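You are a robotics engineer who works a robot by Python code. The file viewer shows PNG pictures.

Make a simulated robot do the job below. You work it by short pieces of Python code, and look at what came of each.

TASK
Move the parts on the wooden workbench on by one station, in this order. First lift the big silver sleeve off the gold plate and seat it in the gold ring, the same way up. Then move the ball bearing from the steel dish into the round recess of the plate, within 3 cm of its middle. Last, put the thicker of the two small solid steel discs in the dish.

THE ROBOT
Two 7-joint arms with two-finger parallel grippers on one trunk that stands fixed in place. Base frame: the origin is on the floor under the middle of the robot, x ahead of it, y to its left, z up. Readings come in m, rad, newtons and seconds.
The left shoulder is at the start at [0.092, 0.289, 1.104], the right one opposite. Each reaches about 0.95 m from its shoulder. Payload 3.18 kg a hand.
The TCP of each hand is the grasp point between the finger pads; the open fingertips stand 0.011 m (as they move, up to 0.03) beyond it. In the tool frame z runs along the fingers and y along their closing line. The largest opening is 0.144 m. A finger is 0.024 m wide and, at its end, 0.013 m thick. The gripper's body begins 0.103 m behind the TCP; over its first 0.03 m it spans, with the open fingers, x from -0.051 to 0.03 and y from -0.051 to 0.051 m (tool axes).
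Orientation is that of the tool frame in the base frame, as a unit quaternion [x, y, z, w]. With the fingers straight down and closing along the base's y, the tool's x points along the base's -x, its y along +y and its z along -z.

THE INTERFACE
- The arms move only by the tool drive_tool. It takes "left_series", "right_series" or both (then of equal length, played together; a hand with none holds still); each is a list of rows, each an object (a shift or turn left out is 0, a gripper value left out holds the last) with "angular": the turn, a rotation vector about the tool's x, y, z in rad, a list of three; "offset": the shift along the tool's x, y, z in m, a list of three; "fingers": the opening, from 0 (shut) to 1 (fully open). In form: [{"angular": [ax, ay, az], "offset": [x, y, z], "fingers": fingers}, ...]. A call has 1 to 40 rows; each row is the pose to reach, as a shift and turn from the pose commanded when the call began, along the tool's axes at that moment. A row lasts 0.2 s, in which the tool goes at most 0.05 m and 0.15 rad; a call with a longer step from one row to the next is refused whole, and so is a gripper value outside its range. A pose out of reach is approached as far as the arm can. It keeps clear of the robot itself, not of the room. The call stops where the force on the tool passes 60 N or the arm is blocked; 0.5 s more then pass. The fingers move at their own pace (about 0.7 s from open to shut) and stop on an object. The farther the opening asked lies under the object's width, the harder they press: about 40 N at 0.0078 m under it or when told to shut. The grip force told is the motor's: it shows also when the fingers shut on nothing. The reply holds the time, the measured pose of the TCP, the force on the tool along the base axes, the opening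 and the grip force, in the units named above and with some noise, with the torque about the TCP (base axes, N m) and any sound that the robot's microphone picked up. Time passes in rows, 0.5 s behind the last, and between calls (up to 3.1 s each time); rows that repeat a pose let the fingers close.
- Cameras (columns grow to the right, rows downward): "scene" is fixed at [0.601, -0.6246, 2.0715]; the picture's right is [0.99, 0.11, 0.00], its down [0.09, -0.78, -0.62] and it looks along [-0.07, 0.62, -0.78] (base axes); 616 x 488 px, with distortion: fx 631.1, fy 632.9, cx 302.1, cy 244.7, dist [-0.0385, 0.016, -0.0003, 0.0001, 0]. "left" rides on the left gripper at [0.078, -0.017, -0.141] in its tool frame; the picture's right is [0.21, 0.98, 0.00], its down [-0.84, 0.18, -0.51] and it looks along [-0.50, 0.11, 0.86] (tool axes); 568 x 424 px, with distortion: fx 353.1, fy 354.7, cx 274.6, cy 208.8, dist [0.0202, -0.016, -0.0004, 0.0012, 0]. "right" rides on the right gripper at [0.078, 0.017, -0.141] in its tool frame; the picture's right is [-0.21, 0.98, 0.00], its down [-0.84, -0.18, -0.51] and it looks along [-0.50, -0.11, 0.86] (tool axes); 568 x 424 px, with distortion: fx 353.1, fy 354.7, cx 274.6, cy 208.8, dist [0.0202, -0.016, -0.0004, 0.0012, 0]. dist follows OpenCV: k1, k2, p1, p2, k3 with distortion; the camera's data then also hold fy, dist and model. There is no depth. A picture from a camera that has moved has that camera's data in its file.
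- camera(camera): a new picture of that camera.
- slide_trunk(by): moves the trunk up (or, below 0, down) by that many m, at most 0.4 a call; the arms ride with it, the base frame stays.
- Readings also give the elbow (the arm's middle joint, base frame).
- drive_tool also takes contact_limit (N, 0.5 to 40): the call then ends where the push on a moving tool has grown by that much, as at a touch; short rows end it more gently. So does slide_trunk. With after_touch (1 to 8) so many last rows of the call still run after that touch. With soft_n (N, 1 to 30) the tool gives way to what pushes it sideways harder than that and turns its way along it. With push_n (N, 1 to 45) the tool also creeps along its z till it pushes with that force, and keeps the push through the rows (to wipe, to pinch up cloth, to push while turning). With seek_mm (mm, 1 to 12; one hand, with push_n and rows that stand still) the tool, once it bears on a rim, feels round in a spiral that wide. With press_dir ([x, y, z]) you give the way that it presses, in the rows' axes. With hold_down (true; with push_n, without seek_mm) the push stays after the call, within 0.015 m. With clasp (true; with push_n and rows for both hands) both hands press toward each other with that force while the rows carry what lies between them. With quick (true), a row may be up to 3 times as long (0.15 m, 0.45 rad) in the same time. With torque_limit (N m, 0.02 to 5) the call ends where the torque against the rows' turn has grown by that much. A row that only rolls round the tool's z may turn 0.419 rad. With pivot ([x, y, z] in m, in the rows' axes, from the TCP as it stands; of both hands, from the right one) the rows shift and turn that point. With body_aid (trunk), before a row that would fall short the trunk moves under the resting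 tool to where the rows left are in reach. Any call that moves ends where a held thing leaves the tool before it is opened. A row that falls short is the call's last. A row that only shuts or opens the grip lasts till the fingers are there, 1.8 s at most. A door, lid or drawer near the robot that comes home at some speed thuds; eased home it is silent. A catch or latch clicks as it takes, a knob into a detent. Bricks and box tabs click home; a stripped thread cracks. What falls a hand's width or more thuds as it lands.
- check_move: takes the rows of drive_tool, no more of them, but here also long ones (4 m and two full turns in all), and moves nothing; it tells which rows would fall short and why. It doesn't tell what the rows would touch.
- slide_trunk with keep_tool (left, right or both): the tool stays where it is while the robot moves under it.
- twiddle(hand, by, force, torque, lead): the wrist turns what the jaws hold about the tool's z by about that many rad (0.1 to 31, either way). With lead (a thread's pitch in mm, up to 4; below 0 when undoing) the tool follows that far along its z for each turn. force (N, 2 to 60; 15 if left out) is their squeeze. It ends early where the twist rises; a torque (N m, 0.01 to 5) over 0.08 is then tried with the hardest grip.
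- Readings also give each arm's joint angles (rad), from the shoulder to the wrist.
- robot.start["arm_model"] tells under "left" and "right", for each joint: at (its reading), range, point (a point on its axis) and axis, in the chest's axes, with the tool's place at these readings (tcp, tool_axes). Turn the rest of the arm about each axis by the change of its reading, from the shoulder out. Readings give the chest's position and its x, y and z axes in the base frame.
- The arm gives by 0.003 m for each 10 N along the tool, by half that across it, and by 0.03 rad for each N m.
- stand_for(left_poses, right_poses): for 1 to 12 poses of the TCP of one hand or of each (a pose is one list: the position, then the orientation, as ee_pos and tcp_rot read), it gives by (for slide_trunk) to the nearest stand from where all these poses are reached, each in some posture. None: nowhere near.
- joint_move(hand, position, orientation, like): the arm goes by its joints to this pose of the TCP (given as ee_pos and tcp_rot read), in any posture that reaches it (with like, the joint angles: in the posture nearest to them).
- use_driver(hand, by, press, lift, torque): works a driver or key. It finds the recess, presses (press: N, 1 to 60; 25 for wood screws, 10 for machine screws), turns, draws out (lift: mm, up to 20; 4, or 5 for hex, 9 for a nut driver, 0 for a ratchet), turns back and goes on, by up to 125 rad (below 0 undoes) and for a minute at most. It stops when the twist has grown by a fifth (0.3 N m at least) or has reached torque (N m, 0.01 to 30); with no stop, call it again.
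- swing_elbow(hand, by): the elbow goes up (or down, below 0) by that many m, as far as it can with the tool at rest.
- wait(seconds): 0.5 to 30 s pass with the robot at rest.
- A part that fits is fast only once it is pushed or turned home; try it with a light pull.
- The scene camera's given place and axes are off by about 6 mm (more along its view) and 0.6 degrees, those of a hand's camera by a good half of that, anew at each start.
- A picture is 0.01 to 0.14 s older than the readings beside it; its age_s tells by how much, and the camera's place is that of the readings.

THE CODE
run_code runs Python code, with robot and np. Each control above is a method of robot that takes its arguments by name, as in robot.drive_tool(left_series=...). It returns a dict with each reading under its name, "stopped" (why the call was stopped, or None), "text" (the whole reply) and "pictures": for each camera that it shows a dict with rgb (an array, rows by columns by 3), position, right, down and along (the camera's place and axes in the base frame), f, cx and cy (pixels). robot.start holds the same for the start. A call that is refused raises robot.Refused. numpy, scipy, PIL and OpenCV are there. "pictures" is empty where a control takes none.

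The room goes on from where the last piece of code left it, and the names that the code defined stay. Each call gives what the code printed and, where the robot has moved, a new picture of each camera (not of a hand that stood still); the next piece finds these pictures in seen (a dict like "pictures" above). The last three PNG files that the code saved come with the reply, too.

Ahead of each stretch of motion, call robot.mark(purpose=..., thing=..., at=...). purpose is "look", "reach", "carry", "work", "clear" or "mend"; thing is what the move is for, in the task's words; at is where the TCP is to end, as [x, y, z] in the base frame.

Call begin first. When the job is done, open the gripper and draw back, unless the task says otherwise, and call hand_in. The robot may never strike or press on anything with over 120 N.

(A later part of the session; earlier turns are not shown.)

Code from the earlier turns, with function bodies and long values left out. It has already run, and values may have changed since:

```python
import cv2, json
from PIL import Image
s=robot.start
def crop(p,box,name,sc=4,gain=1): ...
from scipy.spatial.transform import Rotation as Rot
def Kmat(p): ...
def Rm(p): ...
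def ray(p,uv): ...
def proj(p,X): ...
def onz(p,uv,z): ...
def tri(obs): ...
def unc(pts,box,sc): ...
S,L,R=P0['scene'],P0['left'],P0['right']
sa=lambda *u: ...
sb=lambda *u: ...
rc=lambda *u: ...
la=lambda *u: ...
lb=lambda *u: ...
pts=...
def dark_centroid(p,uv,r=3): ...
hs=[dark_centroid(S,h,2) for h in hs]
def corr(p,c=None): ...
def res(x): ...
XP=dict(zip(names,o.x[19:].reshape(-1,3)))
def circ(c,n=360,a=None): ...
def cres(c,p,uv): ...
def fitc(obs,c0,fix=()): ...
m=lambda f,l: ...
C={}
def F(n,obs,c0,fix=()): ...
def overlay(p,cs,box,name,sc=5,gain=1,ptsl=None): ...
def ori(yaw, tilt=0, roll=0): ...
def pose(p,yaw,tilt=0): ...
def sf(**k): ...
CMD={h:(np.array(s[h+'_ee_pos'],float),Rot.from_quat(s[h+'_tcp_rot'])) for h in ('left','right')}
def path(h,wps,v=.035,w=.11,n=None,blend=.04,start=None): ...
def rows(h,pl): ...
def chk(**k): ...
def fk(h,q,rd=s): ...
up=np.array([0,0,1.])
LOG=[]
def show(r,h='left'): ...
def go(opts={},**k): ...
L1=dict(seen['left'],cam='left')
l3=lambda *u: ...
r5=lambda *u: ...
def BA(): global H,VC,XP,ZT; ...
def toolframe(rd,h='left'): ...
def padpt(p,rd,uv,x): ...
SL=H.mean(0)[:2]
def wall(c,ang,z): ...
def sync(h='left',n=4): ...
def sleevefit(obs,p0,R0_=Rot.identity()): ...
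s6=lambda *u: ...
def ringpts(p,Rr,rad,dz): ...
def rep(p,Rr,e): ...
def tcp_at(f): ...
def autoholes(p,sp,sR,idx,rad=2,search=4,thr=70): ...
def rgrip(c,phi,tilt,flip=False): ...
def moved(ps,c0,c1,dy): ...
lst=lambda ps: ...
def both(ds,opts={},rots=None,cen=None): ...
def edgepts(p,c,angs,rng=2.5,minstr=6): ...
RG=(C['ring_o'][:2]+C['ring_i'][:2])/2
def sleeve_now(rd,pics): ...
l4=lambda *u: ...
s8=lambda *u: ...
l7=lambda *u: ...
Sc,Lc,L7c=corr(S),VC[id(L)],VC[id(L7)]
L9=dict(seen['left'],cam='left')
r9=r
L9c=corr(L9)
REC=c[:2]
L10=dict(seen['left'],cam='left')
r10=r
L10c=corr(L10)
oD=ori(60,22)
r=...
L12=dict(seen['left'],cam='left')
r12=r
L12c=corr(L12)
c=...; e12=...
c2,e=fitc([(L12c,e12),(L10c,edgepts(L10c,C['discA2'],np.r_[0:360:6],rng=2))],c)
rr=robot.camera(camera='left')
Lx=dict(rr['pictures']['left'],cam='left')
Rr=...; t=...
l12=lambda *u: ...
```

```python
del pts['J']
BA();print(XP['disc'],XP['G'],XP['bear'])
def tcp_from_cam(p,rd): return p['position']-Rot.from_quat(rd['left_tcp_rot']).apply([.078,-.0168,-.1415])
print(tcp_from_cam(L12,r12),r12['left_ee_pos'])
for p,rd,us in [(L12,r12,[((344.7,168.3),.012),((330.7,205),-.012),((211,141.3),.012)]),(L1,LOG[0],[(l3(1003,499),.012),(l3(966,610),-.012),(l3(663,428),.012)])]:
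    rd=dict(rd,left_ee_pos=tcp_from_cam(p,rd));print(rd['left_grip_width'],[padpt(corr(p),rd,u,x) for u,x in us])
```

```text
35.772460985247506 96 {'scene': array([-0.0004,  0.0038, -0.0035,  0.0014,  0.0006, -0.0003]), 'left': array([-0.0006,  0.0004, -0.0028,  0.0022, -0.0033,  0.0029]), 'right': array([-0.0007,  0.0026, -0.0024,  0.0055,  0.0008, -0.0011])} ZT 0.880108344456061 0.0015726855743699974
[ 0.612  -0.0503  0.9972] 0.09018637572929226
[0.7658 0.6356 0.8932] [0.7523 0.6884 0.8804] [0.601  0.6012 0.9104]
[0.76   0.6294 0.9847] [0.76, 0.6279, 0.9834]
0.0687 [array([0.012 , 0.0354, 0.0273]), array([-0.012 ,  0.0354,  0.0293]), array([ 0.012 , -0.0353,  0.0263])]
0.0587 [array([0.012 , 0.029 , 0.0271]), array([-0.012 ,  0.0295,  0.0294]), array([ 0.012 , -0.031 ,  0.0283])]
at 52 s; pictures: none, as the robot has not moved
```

```python
DI=XP['disc'][:2]
CMD['left']=(tcp_from_cam(L12,r12),oD)
gd=np.r_[DI,.8845]-oD.apply([.004,0,.030])
pl=path('left',[(gd+up*.04,None,.45),(gd,None,.44)],v=.018,blend=.02)
r=go(left=pl+[(gd,oD,.44),(gd,oD,.2)]);print(gd)
```

```text
t 53.9 stop None pos [0.7594, 0.6278, 0.9258] rot err [0.0185 0.0062 0.0025] F [-6.0, 3.3, 21.7] T [0.33, 0.61, -0.05] w 0.0287 gf 2.7
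   left joints allow a turn about the tool's z of: [0.524, -5.76]
   chest position: [0.0683, -0.0016, 1.1119]
[0.762  0.6291 0.9138]
at 54 s; pictures: scene, left
```

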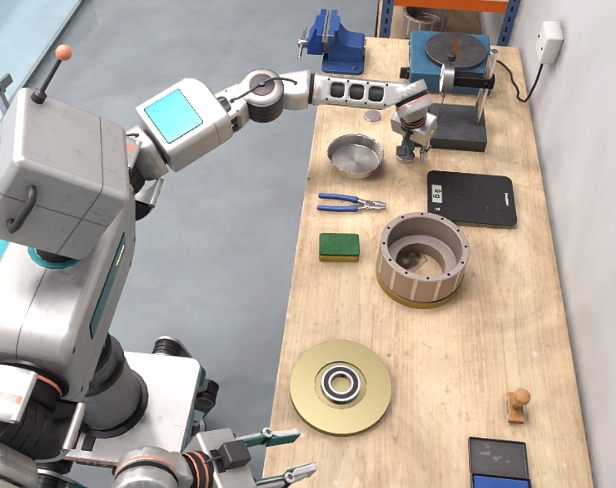

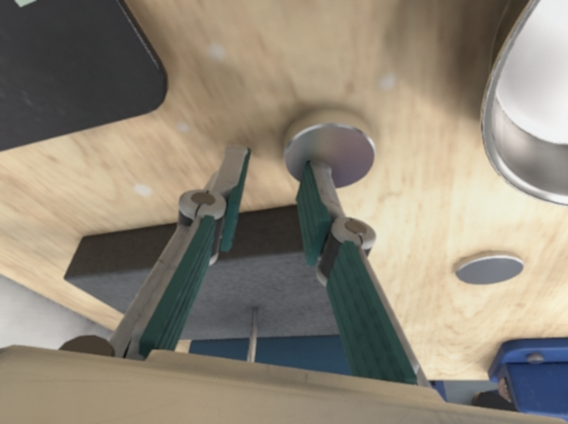

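```python
print(r['text']);print(r12['left_joint angles'],r12['left_elbow'])
L13=dict(seen['left'],cam='left');S13=dict(seen['scene'],cam='scene');r13=r;L13c=corr(L13)
F('disc3',[(L13c,[(284,158),(374.5,153),(329,123),(345,186),(296,134),(362,133),(364,176)])],[.75,.645,.8935,.024],(2,))
F('disc3b',[(L13c,[(284,158),(374.5,153),(329,123),(345,186),(296,134),(362,133),(364,176)])],[.75,.645,.8935,.0238],(3,))
t=tcp_from_cam(L13,r13);Rr=Rot.from_quat(r13['left_tcp_rot']);print(t,Rr.inv().apply(C['disc3'][:3]-t))
print('corners',t+Rr.apply([[.012,.0145,.03],[.012,-.0145,.03]]))
rd=dict(r13,left_ee_pos=t);print([padpt(L13c,rd,u,x) for u,x in [((307,160),.012),((251,148),.012),((296,199),-.012)]])
print('E,K',onz(L13c,[(143,190),(387,82)],ZT),XP['E'],XP['K'])
print(np.array([p[0] for p in pl]))
overlay(L13c,[C['disc3'],np.r_[DI,.8935,.024]],(160,60,440,280),'a.png',4)
crop(S13,(370,70,470,190),'b.png',9)
```

```text
time: 53.9
left_ee_pos: [0.7594, 0.6278, 0.9258]
left_tcp_rot: [-0.49, 0.849, 0.105, 0.167]
left_wrist_force: [-6.0, 3.3, 21.7]
left_mean force: [-3.48, 2.83, 20.89]
left_torque: [0.33, 0.61, -0.05]
left_grip_width: 0.0287
left_grasp_force: 2.7
left_joint angles: [2.014, 0.702, -2.04, 0.724, -2.035, 1.578, -2.539]
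left_elbow: [0.3813, 0.504, 1.1635]
right_ee_pos: [0.5384, -0.2792, 1.1005]
right_tcp_rot: [-0.251, 0.851, 0.132, 0.442]
right_wrist_force: [0.0, -0.2, 0.5]
right_mean force: [-0.16, 0.05, 0.09]
right_torque: [-0.03, 0.01, 0.02]
right_grip_width: 0.0481
right_grasp_force: 0.1
right_joint angles: [2.215, 1.415, -1.557, 2.356, -1.909, 1.127, -2.951]
right_elbow: [0.1699, -0.6459, 1.1451]
left joints allow a turn about the tool's z of: [0.524, -5.76]
trunk travel left (down, up): [-0.188, 0.181]
chest position: [0.0683, -0.0016, 1.1119]
chest axes: [[0.9808, 0.0003, -0.195], [0.0, 1.0, 0.0012], [0.195, -0.0012, 0.9808]]
[2.103, 0.672, -2.059, 0.656, -2.026, 1.679, -2.651] [0.3803, 0.4969, 1.19]
disc3 [0.7367 0.6403 0.8935 0.0237] 0.56
disc3b [0.7368 0.6406 0.8931 0.0238] 0.56
[0.76   0.6284 0.9255] [0.0137 0.0256 0.0294]
corners [[0.7473 0.6363 0.8934]
 [0.7724 0.6219 0.893 ]]
[array([0.012 , 0.0145, 0.027 ]), array([ 0.012 , -0.0152,  0.0279]), array([-0.012 ,  0.0146,  0.0277])]
E,K [[0.8649 0.6503 0.8801]
 [0.7031 0.6117 0.8801]] [0.8644 0.6496 0.8801] [0.7032 0.6112 0.8801]
[[0.7603 0.6294 0.9802]
 [0.7612 0.6293 0.967 ]
 [0.7618 0.6292 0.9493]
 [0.762  0.6291 0.9315]
 [0.762  0.6291 0.9182]
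 [0.762  0.6291 0.9138]]
at 54 s; pictures: a.png, b.png
```

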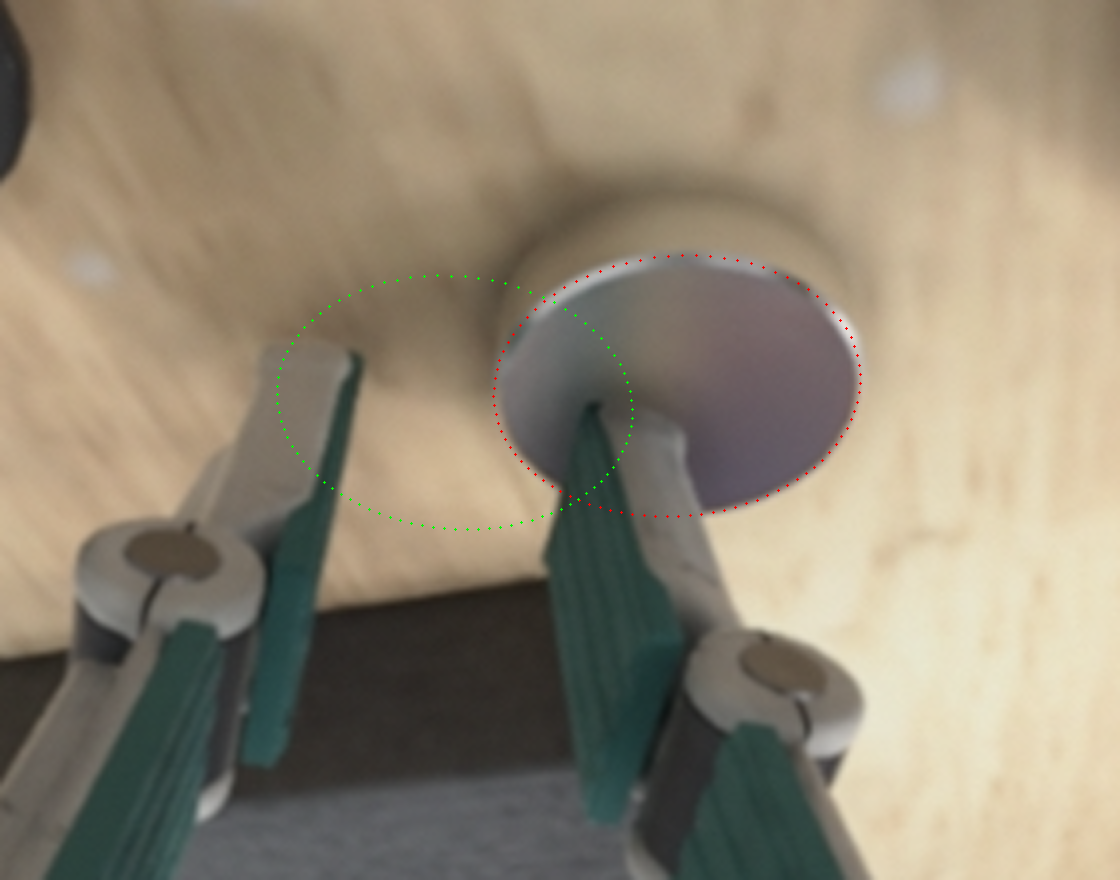

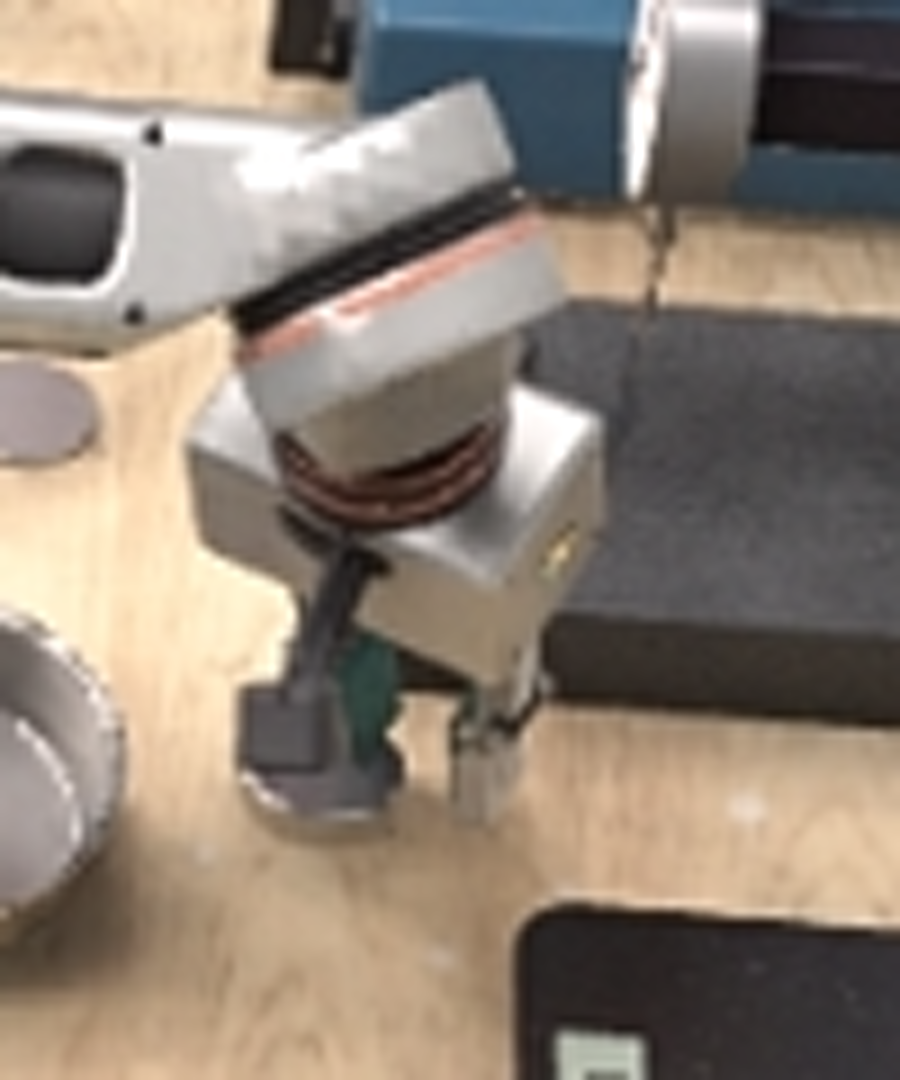

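```python
DI=C['disc3'][:2]
p0=CMD['left'][0].copy()
gd=np.r_[DI,.8845]-oD.apply([.004,0,.030])
a_=np.r_[r13['left_ee_pos'][:2],0];b_=np.r_[gd[:2],0]
pl=[(p0+up*.008,oD,.2),(a_+up*.934,oD,.2),(a_+up*.944,oD,.2),(a_*.75+b_*.25+up*.95,oD,.3),(a_*.35+b_*.65+up*.95,oD,.42),(a_*.08+b_*.92+up*.946,oD,.5),(b_+up*.941,oD,.5)]
robot.mark(purpose='mend',thing='thicker steel disc',at=list(map(float,gd)))
r=go(left=pl)
```

```text
t 56.1 stop None pos [0.7339, 0.632, 0.9433] rot err [-0.0024 -0.0054 -0.0007] F [0.1, -0.1, -0.2] T [0.0, 0.01, 0.0] w 0.0717 gf 0.1
   left joints allow a turn about the tool's z of: [0.524, -5.76]
   chest position: [0.0708, -0.0006, 1.11]
at 56 s; pictures: scene, left
```

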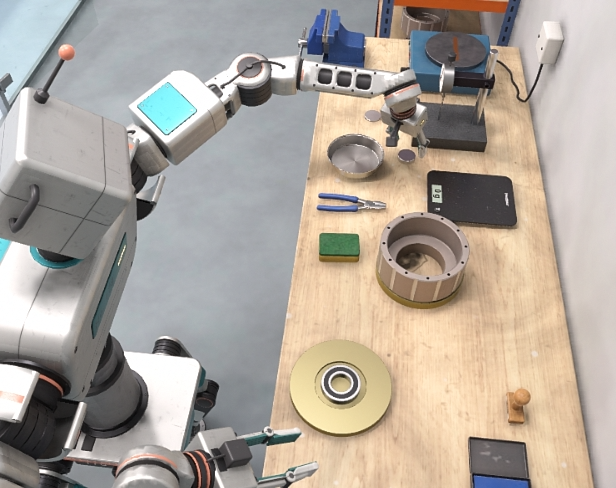

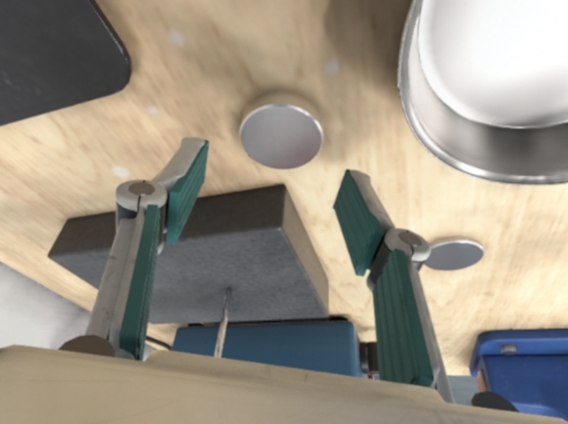

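```python
def finddisc(p,c0):
    pc=corr(dict(p,cam='left'));c=c0.copy()
    for k in (4,3,2): ep=edgepts(pc,c,np.r_[0:360:6],rng=k);c,e=fitc([(pc,ep)],c,(2,))
    print('disc',c,e,len(ep));return c,e,len(ep)
c,e,n_=finddisc(seen['left'],C['disc3'])
CMD['left']=(tcp_from_cam(seen['left'],r),oD)
gd=np.r_[c[:2],.8845]-oD.apply([.004,0,.030]);print(CMD['left'][0],gd)
robot.mark(purpose='reach',thing='thicker steel disc',at=list(map(float,gd)))
r=go(dict(contact_limit=6),left=path('left',[(gd,None,None)],v=.007))
c1,e,n_=finddisc(robot.camera(camera='left')['pictures']['left'],c)
if not r['stopped'] and n_>40 and np.linalg.norm(c1[:2]-c[:2])<.004:
    r=go(left=[(gd,oD,.2)])
```

```text
disc [0.7391 0.6363 0.8935 0.0237] 0.6 56
[0.7356 0.6305 0.9433] [0.7354 0.6298 0.9138]
t 58.0 stop None pos [0.7335, 0.6304, 0.913] rot err [-0.0024 -0.0054 -0.0007] F [-0.1, 0.4, -0.1] T [0.0, 0.0, 0.01] w 0.0717 gf 0.2
   left joints allow a turn about the tool's z of: [0.524, -5.585]
   chest position: [0.0708, -0.0006, 1.11]
disc [0.7376 0.6384 0.8935 0.0239] 0.36 57
t 58.7 stop None pos [0.7336, 0.6305, 0.913] rot err [-0.0024 -0.0054 -0.0007] F [0.6, 0.4, -0.6] T [-0.06, 0.04, -0.02] w 0.0479 gf 40.3
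   left joints allow a turn about the tool's z of: [0.524, -5.585]
   chest position: [0.0709, -0.0006, 1.11]
at 59 s; pictures: scene, left
```

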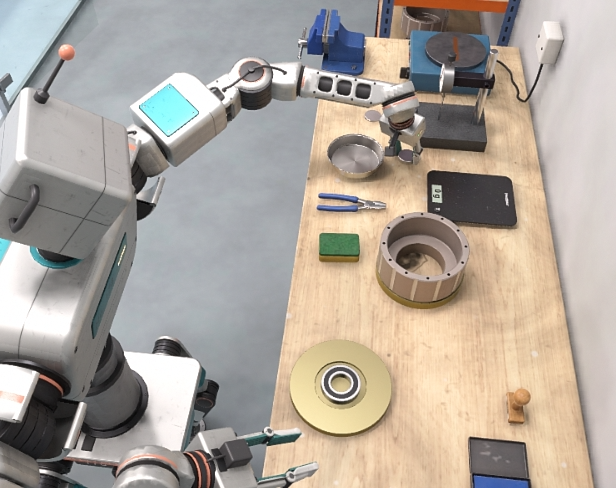

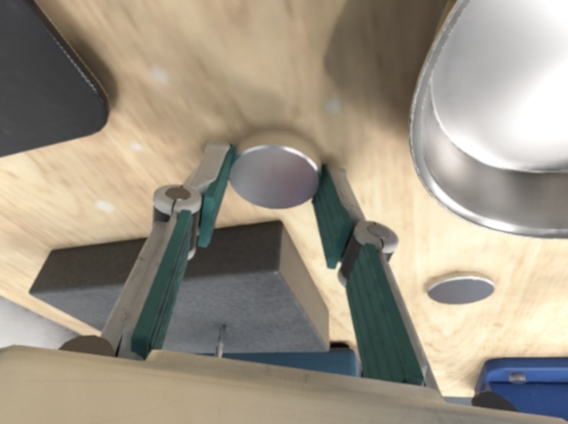

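```python
c1,e,n_=finddisc(seen['left'],c1)
p0=CMD['left'][0].copy();T=p0+np.r_[np.array([.6015,.601])-c1[:2],.013]
pl=path('left',[(p0+up*.072,None,None),(T+up*.059,None,None),(T+up*.014,None,None)],v=.024,blend=.022)
c=chk(left=pl);print(len(pl),c);print(np.array([p[0]-p0 for p in pl]))
if 'every row' in c:
    robot.mark(purpose='carry',thing='thicker steel disc',at=list(map(float,T)))
    r=go(left=pl)
    if not r['stopped'] and r['left_grip_width']>.044:
        r=go(dict(contact_limit=4),left=[(T+up*z,oD,.2) for z in np.linspace(.014,-.007,9)[1:]])
```

```text
disc [0.7387 0.6379 0.8935 0.0239] 0.83 55
13 every row is in reach
[[-0.     -0.      0.0059]
 [-0.     -0.      0.0236]
 [-0.     -0.      0.0471]
 [-0.0052 -0.0014  0.0653]
 [-0.0215 -0.0058  0.072 ]
 [-0.0442 -0.0119  0.072 ]
 [-0.067  -0.018   0.072 ]
 [-0.0897 -0.0241  0.072 ]
 [-0.1124 -0.0302  0.072 ]
 [-0.1303 -0.035   0.067 ]
 [-0.1372 -0.0369  0.0505]
 [-0.1372 -0.0369  0.0329]
 [-0.1372 -0.0369  0.027 ]]
t 62.6 stop None pos [0.5967, 0.5923, 0.943] rot err [-0.0024 -0.0054 -0.0007] F [-0.4, 0.1, -2.1] T [-0.01, 0.01, 0.02] w 0.0479 gf 39.7
   left joints allow a turn about the tool's z of: [0.873, -5.411]
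   chest position: [0.0708, -0.0005, 1.11]
t 64.7 stop stopped in row 8 (left hand): the force on the tool changed by as much as was asked; the commanded pose now lies on the row's line, as far along as the tool got pos [0.5967, 0.5952, 0.927] rot err [-0.0024 -0.0054 -0.0007] F [0.4, 0.7, 0.4] T [-0.04, 0.0, -0.03] w 0.0479 gf 39.7
   left joints allow a turn about the tool's z of: [0.873, -5.411]
   chest position: [0.0708, -0.0006, 1.11]
   stopped in row 8 (left hand): the force on the tool changed by as much as was asked; the commanded pose now lies on the row's line, as far along as the tool got
at 65 s; pictures: scene, left
```

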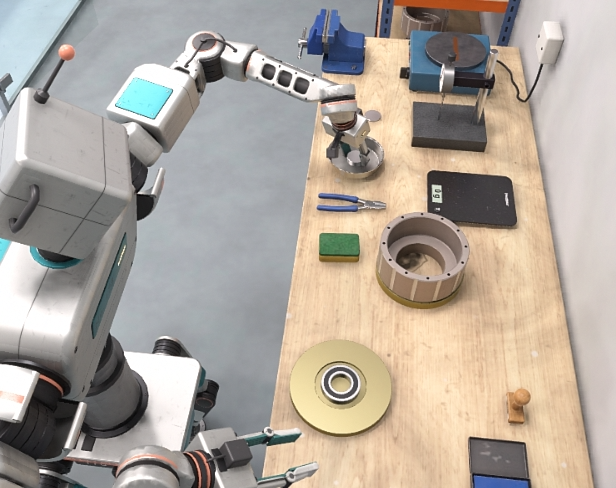

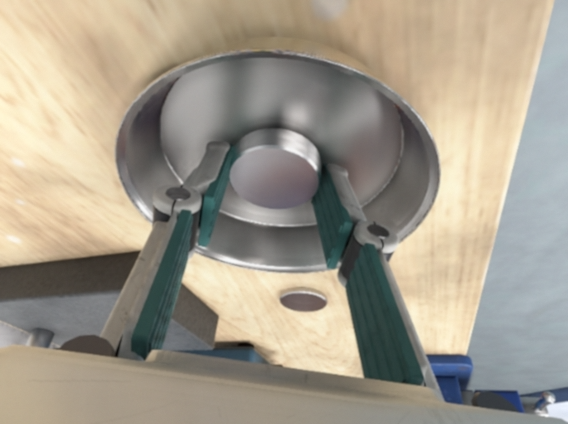

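```python
p0=np.array(r['left_ee_pos']);CMD['left']=(p0,oD)
end=np.array([.54,.535,1.08])
pl=[(p0,oD,.46)]*2+path('left',[(p0+up*.065,None,.46),(end,None,.46)],v=.028,blend=.025,start=(p0,oD,.46))
c=chk(left=pl);print(c)
if 'every row' in c:
    robot.mark(purpose='clear',thing='thicker steel disc',at=list(map(float,end)))
    r=go(left=pl)
SF=dict(robot.camera(camera='scene')['pictures']['scene'],cam='scene');SFc=corr(SF)
c=np.r_[REC,.894,.0537]
for _ in range(2): c,e=fitc([(SFc,edgepts(SFc,c,np.r_[0:360:5],rng=1.5,minstr=3))],c,(2,))
print('recess',c,e)
c=np.r_[REC,.910,.035]
for _ in range(2): c,e=fitc([(SFc,edgepts(SFc,c,np.r_[0:360:5],rng=1.5))],c,(2,))
print('bearing',c,e)
d=autoholes(SF,np.r_[RG,.985],Rot.from_euler('z',.06),range(12),search=2,thr=60);print(len(d));rep(*sleevefit([(SFc,d,1)],np.r_[RG,.985]))
Image.fromarray(cv2.resize(np.hstack([S['rgb'][:,260:580],SF['rgb'][:,260:580]]),None,fx=2,fy=2,interpolation=cv2.INTER_CUBIC)).save('a.png')
```

```text
every row is in reach
t 67.6 stop None pos [0.5411, 0.5344, 1.0772] rot err [-0.0014 -0.0071 -0.0009] F [0.5, 0.0, -1.1] T [0.02, 0.01, 0.01] w 0.0659 gf 0.1
   left joints allow a turn about the tool's z of: [0.698, -5.585]
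   chest position: [0.0711, -0.0006, 1.1096]
recess [ 0.6117 -0.05    0.894   0.0535] 0.16
bearing [ 0.6121 -0.0535  0.91    0.0345] 0.09
11
top [0.7702 0.2586 0.9867] n [-0.0117 -0.0261  0.9996] tilt 1.6 dir -114.0 rv [ 0.0258 -0.0124  0.0597] bot c [0.7714 0.2613 0.8838] low 0.8817 err 0.6
at 68 s; pictures: scene, left, a.png
```

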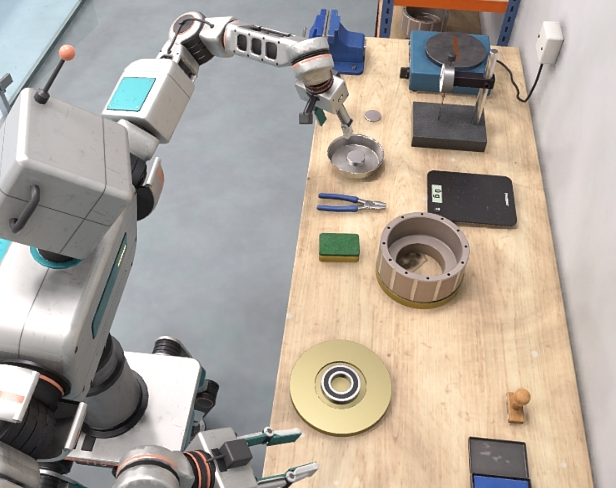

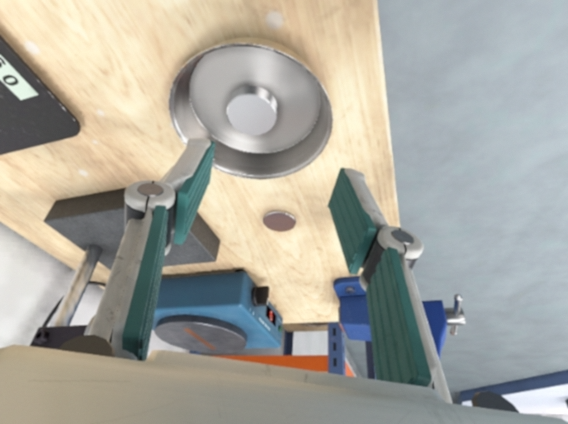

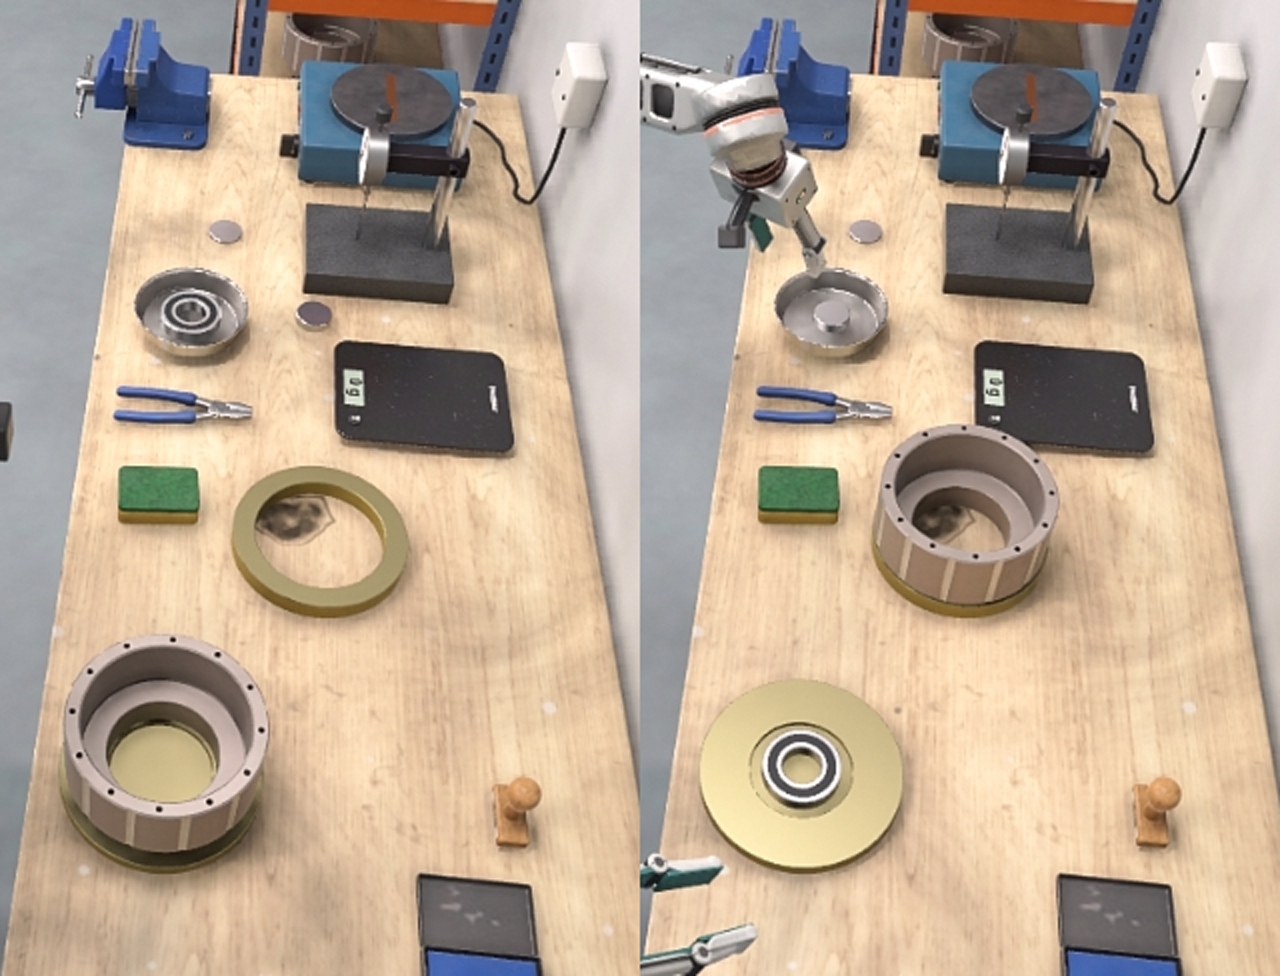

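```python
us=[(964,428),(1003,438),(1035,461),(1053,493),(1046,525),(1017,549),(975,556),(932,545),(900,519),(887,486),(897,455),(925,434)]
d={i:dark_centroid(SF,unc((u-640,v),(260,0),2),2) for i,(u,v) in enumerate(us)}
rep(*sleevefit([(SFc,d,1)],np.r_[RG,.985]))
rep(*sleevefit([(corr(S),dict(enumerate(hs)),1)],np.r_[SL,.995]))
```

```text
top [0.7699 0.2582 0.9861] n [ 0.0041 -0.0007  1.    ] tilt 0.2 dir -10.0 rv [0.0009 0.0041 0.0655] bot c [0.7694 0.2583 0.8831] low 0.8828 err 0.07
top [ 0.612  -0.0514  0.9992] n [ 0.0006 -0.0024  1.    ] tilt 0.1 dir -75.0 rv [0.0024 0.0006 0.0007] bot c [ 0.6119 -0.0512  0.8962] low 0.896 err 0.04
at 68 s; pictures: none, as the robot has not moved
```

Request:
hand_in()

```text
Handed in.
```

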